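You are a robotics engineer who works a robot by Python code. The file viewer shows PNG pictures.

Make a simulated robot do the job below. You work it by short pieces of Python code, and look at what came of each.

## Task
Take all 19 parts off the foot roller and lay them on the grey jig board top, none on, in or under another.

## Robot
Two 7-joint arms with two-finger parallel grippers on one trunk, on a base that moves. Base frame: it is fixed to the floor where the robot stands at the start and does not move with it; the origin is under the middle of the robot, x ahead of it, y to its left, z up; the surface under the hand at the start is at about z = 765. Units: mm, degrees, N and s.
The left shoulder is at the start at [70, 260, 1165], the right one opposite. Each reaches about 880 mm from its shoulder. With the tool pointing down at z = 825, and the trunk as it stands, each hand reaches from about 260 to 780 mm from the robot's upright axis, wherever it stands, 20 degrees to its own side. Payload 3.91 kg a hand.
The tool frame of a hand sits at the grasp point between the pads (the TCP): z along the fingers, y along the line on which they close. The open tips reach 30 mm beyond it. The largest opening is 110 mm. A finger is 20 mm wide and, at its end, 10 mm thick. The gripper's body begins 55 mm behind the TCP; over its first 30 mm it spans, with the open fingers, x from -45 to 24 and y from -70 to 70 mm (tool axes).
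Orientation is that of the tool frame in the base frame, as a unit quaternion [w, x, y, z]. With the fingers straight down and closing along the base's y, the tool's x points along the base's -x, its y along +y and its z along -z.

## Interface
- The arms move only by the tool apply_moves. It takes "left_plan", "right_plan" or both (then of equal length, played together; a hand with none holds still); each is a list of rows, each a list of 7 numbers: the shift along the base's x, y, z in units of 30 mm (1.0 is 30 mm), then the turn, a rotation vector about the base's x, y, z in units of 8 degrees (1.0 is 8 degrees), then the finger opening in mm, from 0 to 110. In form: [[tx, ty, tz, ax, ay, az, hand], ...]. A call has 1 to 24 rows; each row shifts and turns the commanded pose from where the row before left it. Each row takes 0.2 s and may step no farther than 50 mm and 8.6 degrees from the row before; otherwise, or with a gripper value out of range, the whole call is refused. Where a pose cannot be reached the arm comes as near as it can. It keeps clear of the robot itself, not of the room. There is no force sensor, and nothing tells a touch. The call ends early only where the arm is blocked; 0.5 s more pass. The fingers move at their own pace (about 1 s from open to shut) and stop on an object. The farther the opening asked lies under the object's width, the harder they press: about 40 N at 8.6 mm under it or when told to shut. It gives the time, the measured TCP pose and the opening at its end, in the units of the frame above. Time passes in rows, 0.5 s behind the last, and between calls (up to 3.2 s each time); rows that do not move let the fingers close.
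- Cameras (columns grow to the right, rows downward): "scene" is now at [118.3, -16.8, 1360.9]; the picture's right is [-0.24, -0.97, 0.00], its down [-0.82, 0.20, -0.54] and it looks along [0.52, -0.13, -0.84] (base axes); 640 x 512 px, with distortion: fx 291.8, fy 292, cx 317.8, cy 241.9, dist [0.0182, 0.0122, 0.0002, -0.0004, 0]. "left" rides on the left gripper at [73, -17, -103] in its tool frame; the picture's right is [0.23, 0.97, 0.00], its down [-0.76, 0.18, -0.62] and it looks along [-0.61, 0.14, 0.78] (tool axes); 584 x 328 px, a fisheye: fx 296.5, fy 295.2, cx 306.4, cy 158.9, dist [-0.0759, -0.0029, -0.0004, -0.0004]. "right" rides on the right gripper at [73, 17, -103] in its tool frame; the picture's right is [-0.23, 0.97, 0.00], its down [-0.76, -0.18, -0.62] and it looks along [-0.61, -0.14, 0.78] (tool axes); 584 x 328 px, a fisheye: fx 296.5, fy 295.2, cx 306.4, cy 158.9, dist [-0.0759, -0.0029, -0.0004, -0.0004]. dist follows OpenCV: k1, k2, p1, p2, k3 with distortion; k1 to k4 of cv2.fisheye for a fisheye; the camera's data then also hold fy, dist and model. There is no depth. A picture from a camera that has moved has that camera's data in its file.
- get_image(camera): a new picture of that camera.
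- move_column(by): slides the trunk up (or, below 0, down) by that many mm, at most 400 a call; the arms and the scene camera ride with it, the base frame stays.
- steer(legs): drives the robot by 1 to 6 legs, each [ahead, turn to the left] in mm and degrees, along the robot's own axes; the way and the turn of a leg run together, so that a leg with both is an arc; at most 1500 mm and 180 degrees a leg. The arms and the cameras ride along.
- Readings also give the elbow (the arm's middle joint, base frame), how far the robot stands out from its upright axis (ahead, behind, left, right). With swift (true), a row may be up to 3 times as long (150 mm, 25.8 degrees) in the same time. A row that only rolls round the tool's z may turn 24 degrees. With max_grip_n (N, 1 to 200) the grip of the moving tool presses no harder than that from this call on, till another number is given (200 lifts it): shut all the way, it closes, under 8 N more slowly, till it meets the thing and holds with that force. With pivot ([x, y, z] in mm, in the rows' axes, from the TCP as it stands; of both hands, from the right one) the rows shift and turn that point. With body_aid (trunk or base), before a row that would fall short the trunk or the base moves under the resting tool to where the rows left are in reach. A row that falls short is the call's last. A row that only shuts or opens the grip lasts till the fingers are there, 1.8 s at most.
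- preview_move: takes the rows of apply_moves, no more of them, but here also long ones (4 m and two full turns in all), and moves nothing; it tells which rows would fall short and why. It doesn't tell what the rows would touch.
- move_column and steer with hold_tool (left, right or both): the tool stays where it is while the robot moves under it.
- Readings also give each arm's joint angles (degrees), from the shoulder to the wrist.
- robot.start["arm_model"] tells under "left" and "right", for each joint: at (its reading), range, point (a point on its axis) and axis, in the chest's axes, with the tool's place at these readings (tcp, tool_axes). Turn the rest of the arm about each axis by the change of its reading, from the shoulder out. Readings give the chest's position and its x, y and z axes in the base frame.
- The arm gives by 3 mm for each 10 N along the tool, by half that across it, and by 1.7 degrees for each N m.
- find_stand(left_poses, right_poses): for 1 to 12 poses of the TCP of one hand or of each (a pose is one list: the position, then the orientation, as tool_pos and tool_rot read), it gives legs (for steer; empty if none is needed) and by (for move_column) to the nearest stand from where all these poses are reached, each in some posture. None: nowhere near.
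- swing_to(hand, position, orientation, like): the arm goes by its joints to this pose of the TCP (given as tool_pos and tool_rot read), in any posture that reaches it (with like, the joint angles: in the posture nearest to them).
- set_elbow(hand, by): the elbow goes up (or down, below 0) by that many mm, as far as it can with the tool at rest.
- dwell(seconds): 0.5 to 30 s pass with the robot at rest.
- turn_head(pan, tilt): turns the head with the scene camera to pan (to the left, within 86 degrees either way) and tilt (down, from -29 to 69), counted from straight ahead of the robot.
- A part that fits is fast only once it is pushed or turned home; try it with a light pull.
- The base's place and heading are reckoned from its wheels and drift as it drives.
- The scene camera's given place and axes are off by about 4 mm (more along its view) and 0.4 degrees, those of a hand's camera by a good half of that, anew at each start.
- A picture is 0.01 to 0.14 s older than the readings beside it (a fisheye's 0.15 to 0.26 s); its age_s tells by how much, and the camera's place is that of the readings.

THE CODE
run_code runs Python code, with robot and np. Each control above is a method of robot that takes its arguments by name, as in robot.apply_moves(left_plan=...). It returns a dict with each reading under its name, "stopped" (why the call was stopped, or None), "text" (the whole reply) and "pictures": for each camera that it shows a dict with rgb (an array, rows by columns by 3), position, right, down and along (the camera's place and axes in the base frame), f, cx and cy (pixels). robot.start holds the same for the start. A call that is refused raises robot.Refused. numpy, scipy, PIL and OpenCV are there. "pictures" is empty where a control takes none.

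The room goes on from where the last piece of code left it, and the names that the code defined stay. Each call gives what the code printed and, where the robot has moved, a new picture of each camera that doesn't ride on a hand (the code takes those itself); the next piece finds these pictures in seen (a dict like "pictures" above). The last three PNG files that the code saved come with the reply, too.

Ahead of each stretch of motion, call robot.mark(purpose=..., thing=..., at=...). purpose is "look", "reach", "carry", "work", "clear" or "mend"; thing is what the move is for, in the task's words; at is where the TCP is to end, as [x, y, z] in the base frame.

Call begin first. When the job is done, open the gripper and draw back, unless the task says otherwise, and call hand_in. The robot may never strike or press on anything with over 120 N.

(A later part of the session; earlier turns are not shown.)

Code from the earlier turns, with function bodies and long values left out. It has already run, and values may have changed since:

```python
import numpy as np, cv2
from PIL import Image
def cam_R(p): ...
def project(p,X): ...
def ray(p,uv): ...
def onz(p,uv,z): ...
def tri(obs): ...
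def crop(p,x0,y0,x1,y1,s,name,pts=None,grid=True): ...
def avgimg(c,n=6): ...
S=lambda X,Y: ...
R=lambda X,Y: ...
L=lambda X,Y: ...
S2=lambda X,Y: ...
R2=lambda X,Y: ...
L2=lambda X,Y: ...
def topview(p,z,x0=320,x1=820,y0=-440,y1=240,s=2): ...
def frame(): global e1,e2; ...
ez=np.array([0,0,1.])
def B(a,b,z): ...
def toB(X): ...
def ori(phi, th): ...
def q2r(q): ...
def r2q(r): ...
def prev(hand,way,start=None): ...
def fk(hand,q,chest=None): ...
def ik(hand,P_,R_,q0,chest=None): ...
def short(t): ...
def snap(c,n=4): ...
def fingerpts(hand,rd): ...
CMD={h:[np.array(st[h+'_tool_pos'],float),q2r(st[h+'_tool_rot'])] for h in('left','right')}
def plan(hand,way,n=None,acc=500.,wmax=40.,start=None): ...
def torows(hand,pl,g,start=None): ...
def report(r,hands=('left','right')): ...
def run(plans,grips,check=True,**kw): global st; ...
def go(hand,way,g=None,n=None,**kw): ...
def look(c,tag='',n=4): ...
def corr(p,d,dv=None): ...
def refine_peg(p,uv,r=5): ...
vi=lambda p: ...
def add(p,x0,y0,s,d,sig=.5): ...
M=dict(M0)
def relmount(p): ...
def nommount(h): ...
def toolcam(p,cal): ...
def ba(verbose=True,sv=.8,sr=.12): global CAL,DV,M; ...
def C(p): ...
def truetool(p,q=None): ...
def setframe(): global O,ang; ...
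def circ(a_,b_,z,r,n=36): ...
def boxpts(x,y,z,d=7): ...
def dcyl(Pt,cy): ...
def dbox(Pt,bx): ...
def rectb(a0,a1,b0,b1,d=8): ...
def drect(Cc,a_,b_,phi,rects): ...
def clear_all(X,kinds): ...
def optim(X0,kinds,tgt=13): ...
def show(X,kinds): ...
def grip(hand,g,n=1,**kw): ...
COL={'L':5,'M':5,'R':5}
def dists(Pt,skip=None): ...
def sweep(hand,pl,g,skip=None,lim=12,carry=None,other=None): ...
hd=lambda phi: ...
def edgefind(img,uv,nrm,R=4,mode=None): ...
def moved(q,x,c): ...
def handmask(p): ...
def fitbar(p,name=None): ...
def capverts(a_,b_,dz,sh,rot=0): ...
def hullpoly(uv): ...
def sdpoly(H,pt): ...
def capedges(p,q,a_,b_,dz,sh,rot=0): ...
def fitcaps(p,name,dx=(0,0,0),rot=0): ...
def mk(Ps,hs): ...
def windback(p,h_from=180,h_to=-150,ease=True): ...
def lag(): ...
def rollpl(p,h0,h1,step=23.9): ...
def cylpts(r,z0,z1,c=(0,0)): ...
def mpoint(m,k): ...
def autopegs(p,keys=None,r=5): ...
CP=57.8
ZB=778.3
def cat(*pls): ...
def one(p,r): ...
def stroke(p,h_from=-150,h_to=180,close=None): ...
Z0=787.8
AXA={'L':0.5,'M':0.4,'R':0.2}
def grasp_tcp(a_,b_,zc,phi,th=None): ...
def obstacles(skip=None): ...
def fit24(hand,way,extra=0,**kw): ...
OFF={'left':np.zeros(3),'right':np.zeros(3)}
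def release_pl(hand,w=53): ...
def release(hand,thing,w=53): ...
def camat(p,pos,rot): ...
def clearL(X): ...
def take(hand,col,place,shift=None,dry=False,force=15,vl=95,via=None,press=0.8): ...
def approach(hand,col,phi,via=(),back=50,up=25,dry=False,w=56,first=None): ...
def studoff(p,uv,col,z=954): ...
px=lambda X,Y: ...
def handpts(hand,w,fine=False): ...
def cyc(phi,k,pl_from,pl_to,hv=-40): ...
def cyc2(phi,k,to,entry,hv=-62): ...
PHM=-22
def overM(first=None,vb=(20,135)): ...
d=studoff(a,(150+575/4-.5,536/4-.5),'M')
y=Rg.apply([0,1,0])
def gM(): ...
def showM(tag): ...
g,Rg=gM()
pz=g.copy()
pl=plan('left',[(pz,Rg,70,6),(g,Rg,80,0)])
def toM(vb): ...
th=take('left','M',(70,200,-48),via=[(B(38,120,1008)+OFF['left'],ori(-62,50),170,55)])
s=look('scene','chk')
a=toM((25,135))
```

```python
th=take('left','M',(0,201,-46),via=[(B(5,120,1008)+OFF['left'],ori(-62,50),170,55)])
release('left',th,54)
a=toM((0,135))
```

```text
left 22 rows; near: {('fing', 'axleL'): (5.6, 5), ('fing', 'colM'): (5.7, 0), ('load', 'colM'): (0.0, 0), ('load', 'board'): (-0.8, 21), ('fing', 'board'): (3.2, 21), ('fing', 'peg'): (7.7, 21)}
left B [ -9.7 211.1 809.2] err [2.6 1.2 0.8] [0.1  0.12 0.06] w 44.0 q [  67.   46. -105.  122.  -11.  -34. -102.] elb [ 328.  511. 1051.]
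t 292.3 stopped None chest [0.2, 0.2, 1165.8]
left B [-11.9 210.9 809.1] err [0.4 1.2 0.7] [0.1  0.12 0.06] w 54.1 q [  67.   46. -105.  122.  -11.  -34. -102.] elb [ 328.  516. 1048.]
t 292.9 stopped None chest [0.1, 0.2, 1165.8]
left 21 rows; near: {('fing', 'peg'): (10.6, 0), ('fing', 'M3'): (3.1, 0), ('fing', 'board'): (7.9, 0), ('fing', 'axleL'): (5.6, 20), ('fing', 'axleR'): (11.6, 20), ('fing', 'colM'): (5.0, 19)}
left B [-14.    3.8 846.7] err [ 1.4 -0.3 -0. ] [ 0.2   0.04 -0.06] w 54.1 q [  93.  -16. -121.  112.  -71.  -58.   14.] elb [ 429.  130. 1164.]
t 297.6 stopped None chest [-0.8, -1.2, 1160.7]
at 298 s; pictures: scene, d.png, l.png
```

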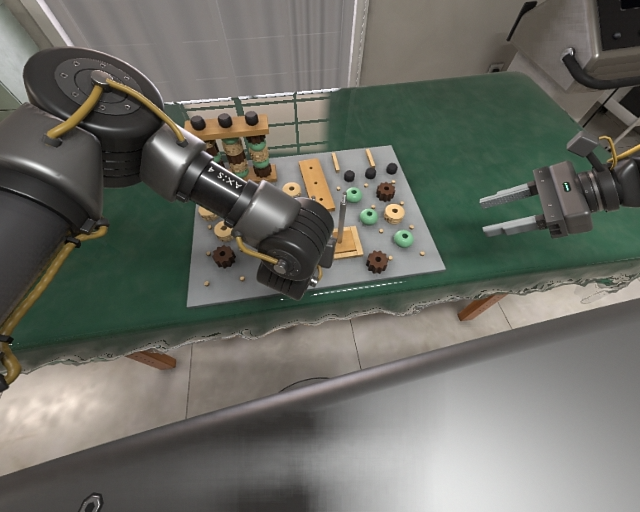

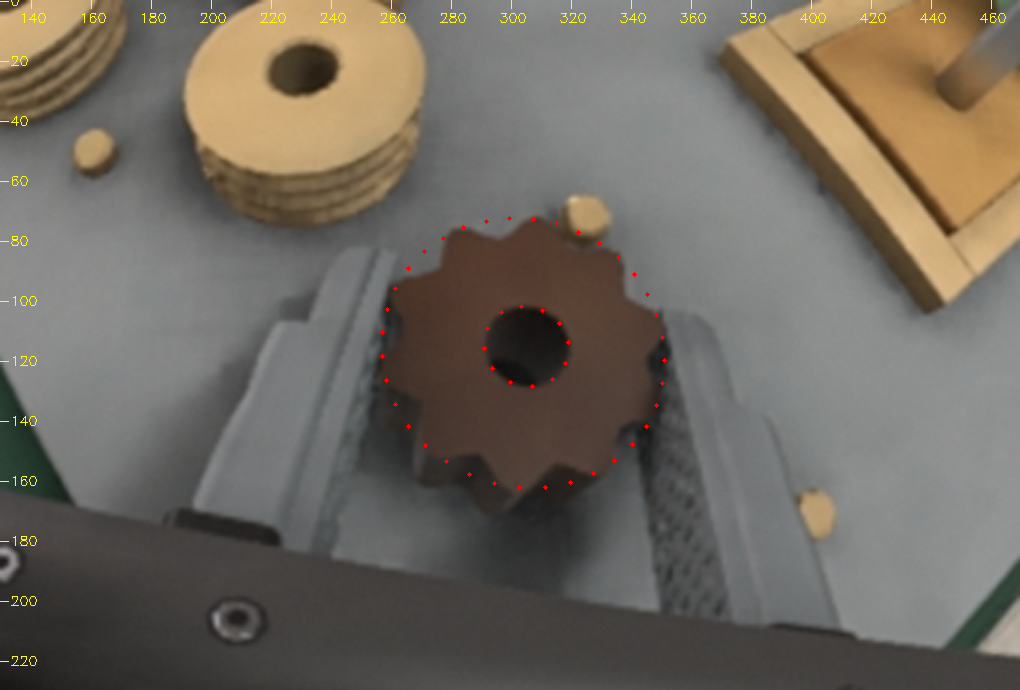

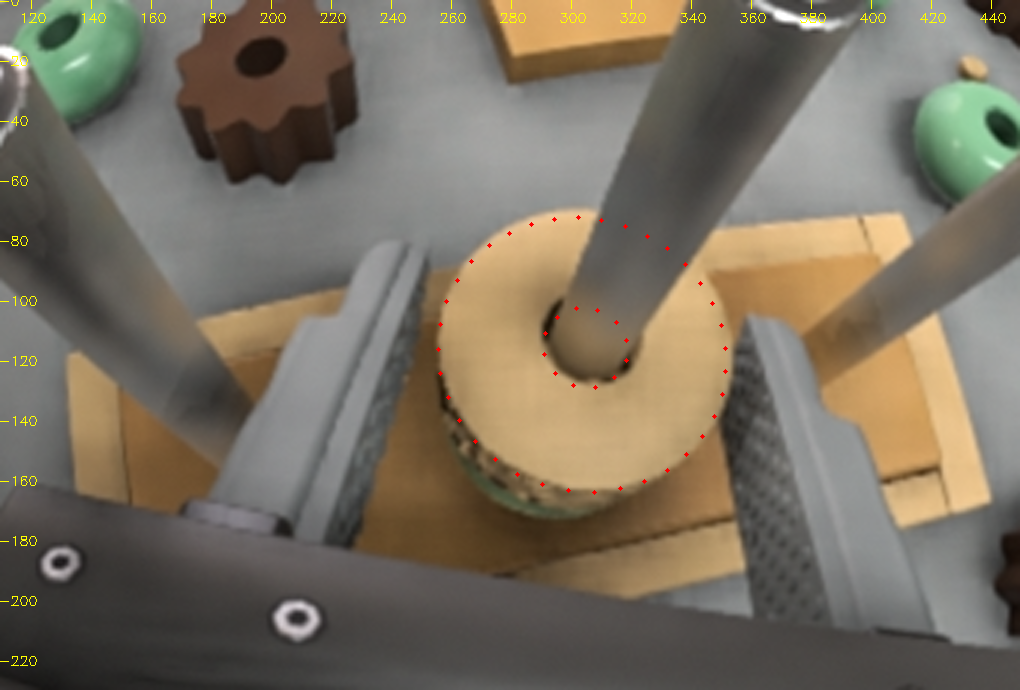

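```python
th=take('left','M',(-65,129,-57),via=[(B(-30,108,1008)+OFF['left'],ori(-62,50),170,45)])
release('left',th,54)
a=toM((-25,112))
```

```text
left 23 rows; near: {('fing', 'axleL'): (5.6, 6), ('fing', 'colM'): (5.7, 0), ('load', 'colM'): (0.0, 0), ('load', 'board'): (-0.8, 22), ('fing', 'board'): (3.2, 22), ('load', 'peg'): (9.7, 22)}
left B [-74.3 139.9 808.5] err [0.9 0.6 0.1] [ 0.23 -0.16 -0.01] w 44.0 q [  60.   40.  -99.  128.  -17.  -39. -107.] elb [ 334.  484. 1008.]
t 303.5 stopped None chest [0.4, -0.0, 1163.9]
left B [-74.1 139.7 808.4] err [ 1.1  0.3 -0. ] [ 0.23 -0.16 -0.01] w 54.0 q [  60.   40.  -99.  128.  -17.  -39. -107.] elb [ 334.  484. 1008.]
t 304.0 stopped None chest [0.4, -0.1, 1163.9]
left 22 rows; near: {('fing', 'M2'): (3.0, 0), ('fing', 'board'): (7.9, 0), ('fing', 'axleL'): (5.6, 21), ('fing', 'axleR'): (11.6, 21), ('fing', 'colM'): (5.0, 20), ('fing', 'nest'): (4.0, 21)}
left B [-13.8   4.9 819.3] err [1.7 0.7 0.6] [-0.04 -0.06 -0.16] w 54.0 q [  88.  -13. -120.  110.  -69.  -62.    8.] elb [ 430.  146. 1126.]
t 308.8 stopped None chest [0.2, -0.2, 1159.1]
at 309 s; pictures: scene, d.png, l.png
```

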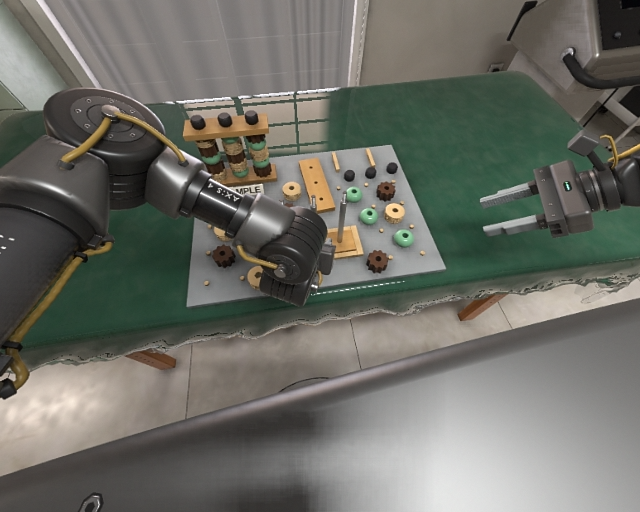

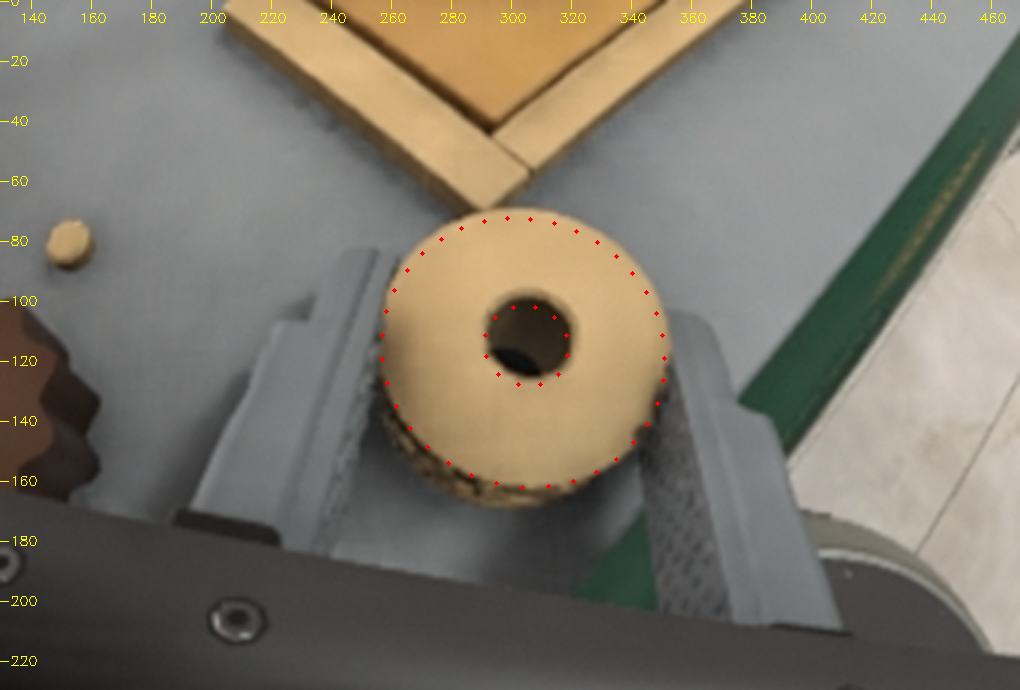

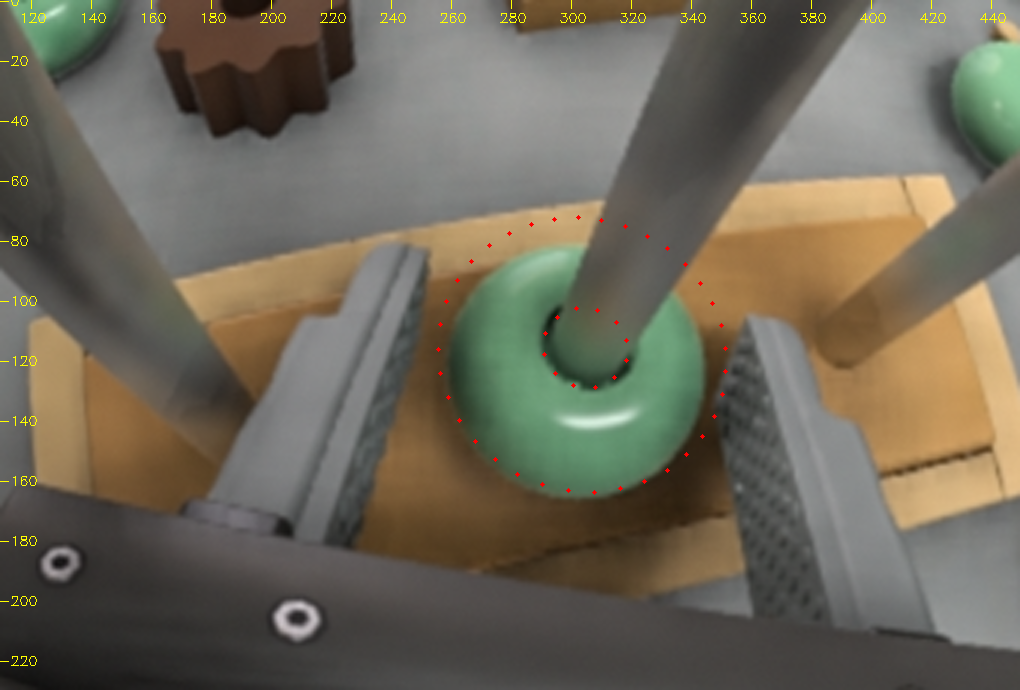

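```python
th=take('left','M',(-64,203,-47),via=[(B(-22,135,1008)+OFF['left'],ori(-62,50),180,55)])
release('left',th,54)
p,r_=CMD['left']
way=[(p+52*ez-12*hd(-47),r_,120,22),(B(-30,335,930),ori(-70,50),170,0)]
pl=plan('left',way);best=sweep('left',(pl[0]-OFF['left'],pl[1]),54,lim=12)
assert all(v[0]>3 for v in best.values() if v[1]>0)
robot.mark(purpose='clear',thing='last roller and the jig board',at=[float(x) for x in way[-1][0]])
run({'left':pl},{'left':np.r_[[54]*4,[80]*(len(pl[0])-4)]})
s=look('scene','final',6);crop(C(s),175,100,455,315,5,'s.png')
Image.fromarray(topview(C(s),ZB+14)).save('t.png')
```

```text
left 23 rows; near: {('fing', 'axleL'): (5.6, 7), ('fing', 'nest'): (4.0, 0), ('load', 'board'): (-0.8, 22), ('load', 'nest'): (0.0, 0), ('fing', 'M3'): (7.9, 21), ('fing', 'board'): (3.2, 22)}
left B [-74.9 211.1 808.6] err [ 1.  -0.8  0.2] [ 0.22 -0.15 -0.05] w 41.7 q [  55.   51.  -96.  132.  -12.  -41. -111.] elb [ 281.  535. 1009.]
t 314.9 stopped None chest [1.4, -0.9, 1163.5]
left B [-74.7 210.9 808.5] err [ 1.2 -1.   0.1] [ 0.22 -0.15 -0.05] w 53.7 q [  55.   51.  -96.  132.  -12.  -41. -111.] elb [ 281.  535. 1009.]
t 315.4 stopped None chest [1.3, -0.9, 1163.5]
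left 8 rows; near: {('fing', 'M3'): (9.9, 0), ('fing', 'M1'): (3.1, 0), ('fing', 'board'): (7.8, 0)}
left B [-29.3 335.  932.2] err [ 0.7 -0.1  2.2] [ 0.01 -0.3   0.1 ] w 79.9 q [  84.   68.  -93.  121.  -37.   12. -110.] elb [ 241.  600. 1138.]
t 317.5 stopped None chest [0.3, -1.0, 1160.0]
at 318 s; pictures: scene, d.png, s.png, t.png
```

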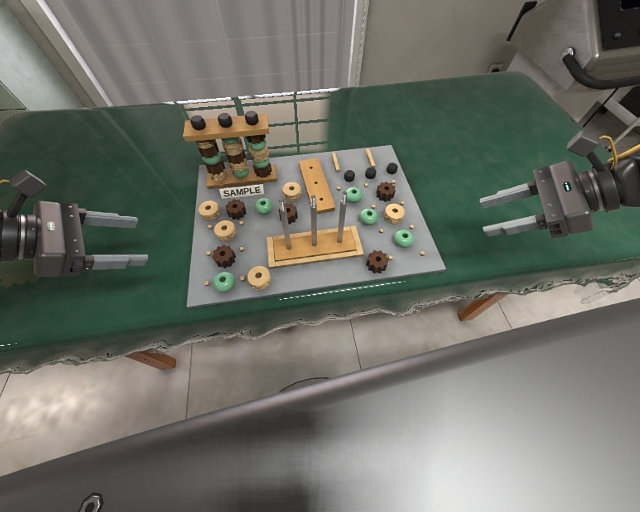

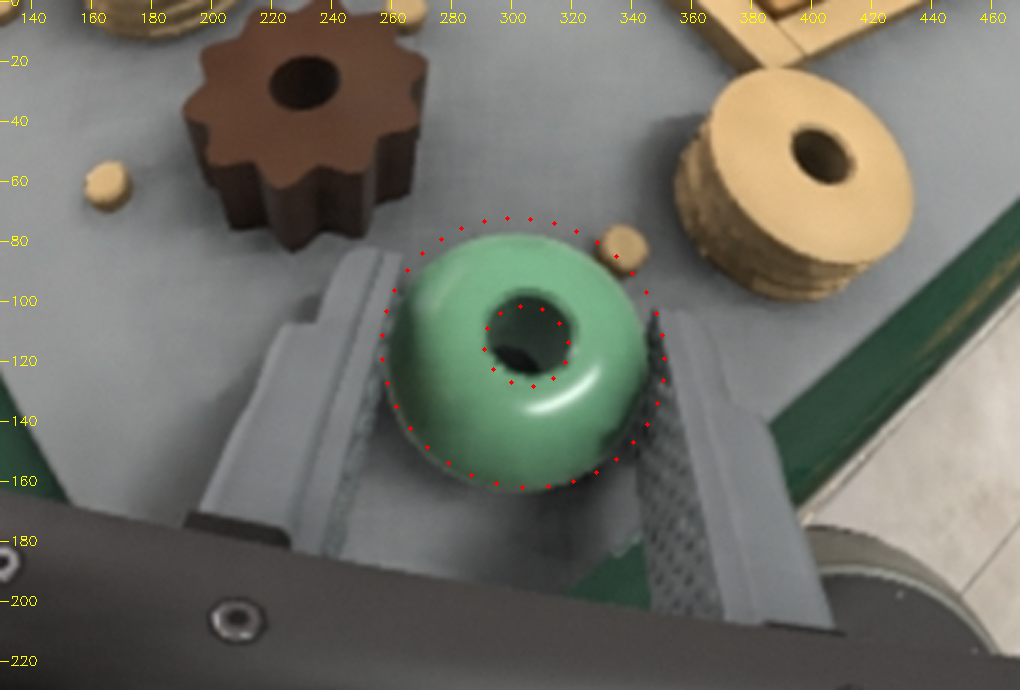

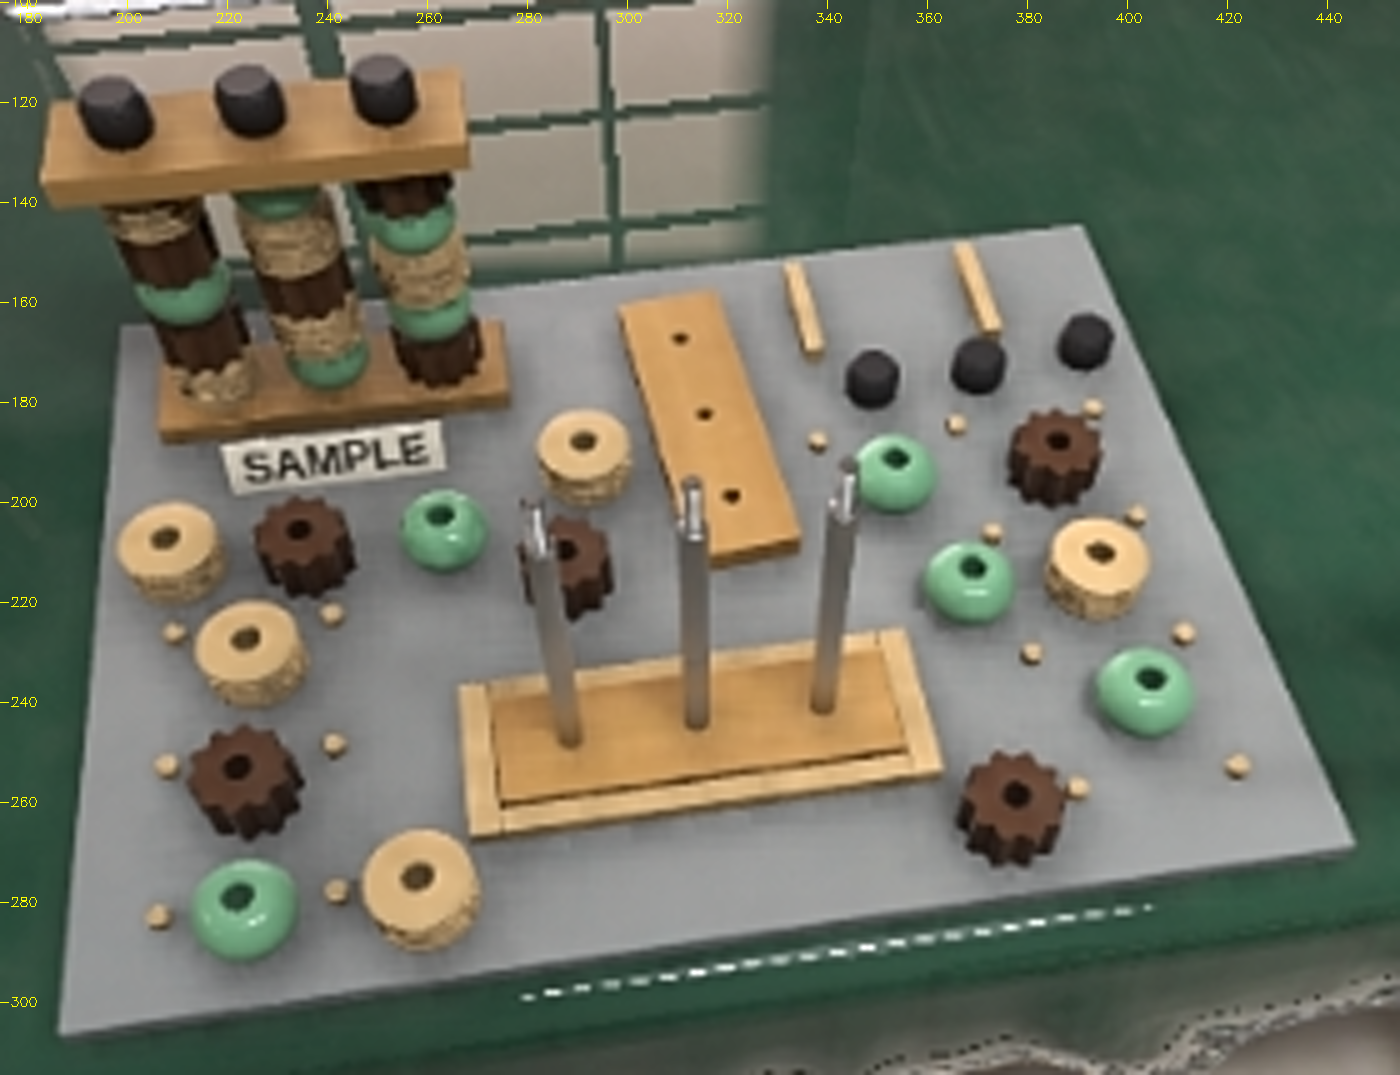

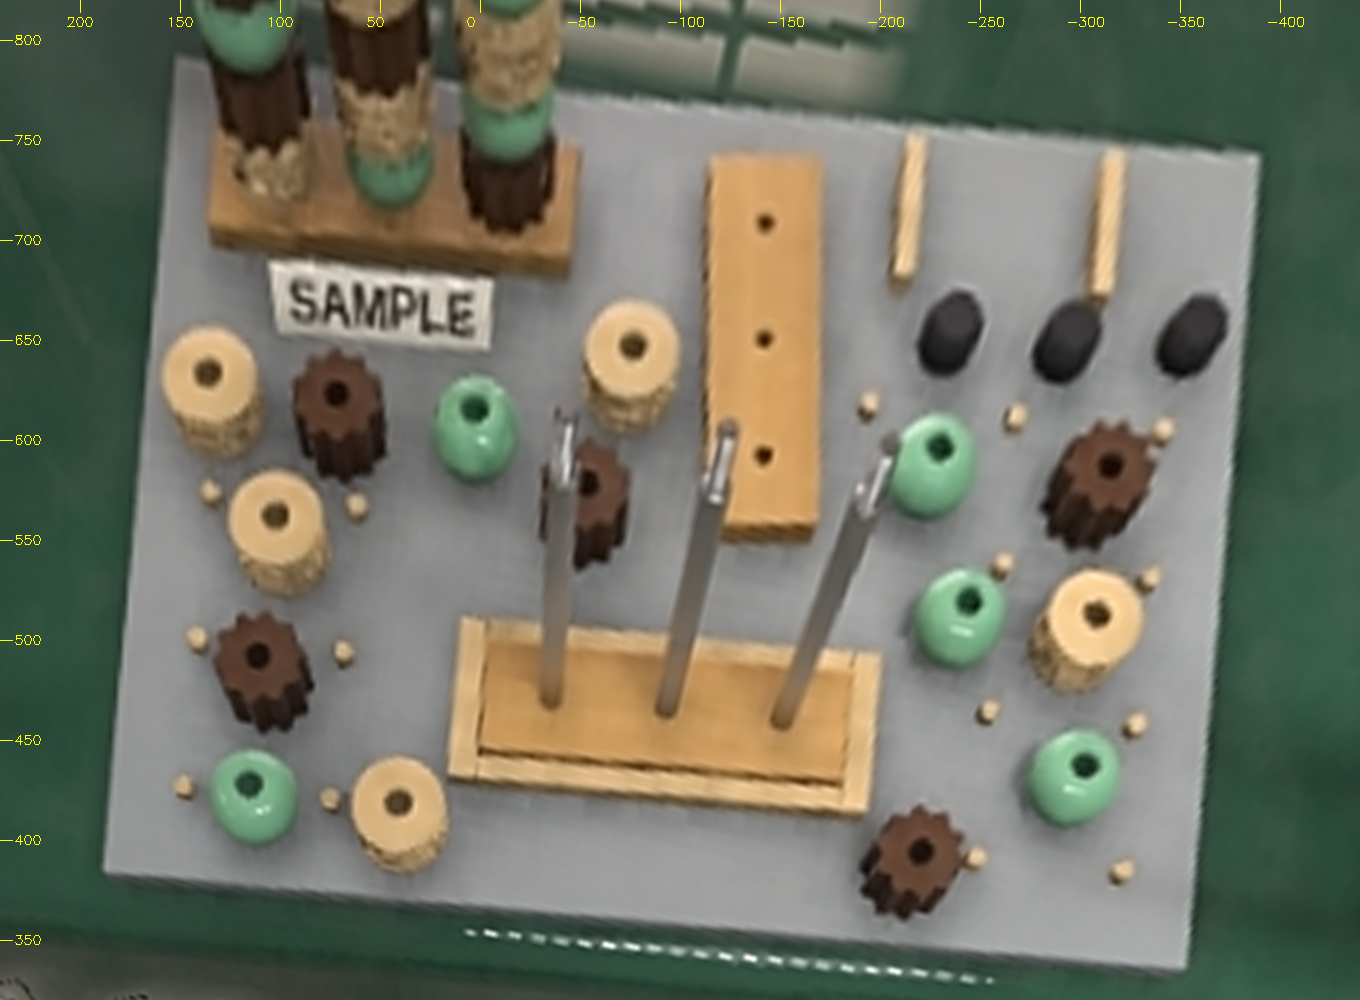

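Request:
hand_in()

```text
Handed in.
```

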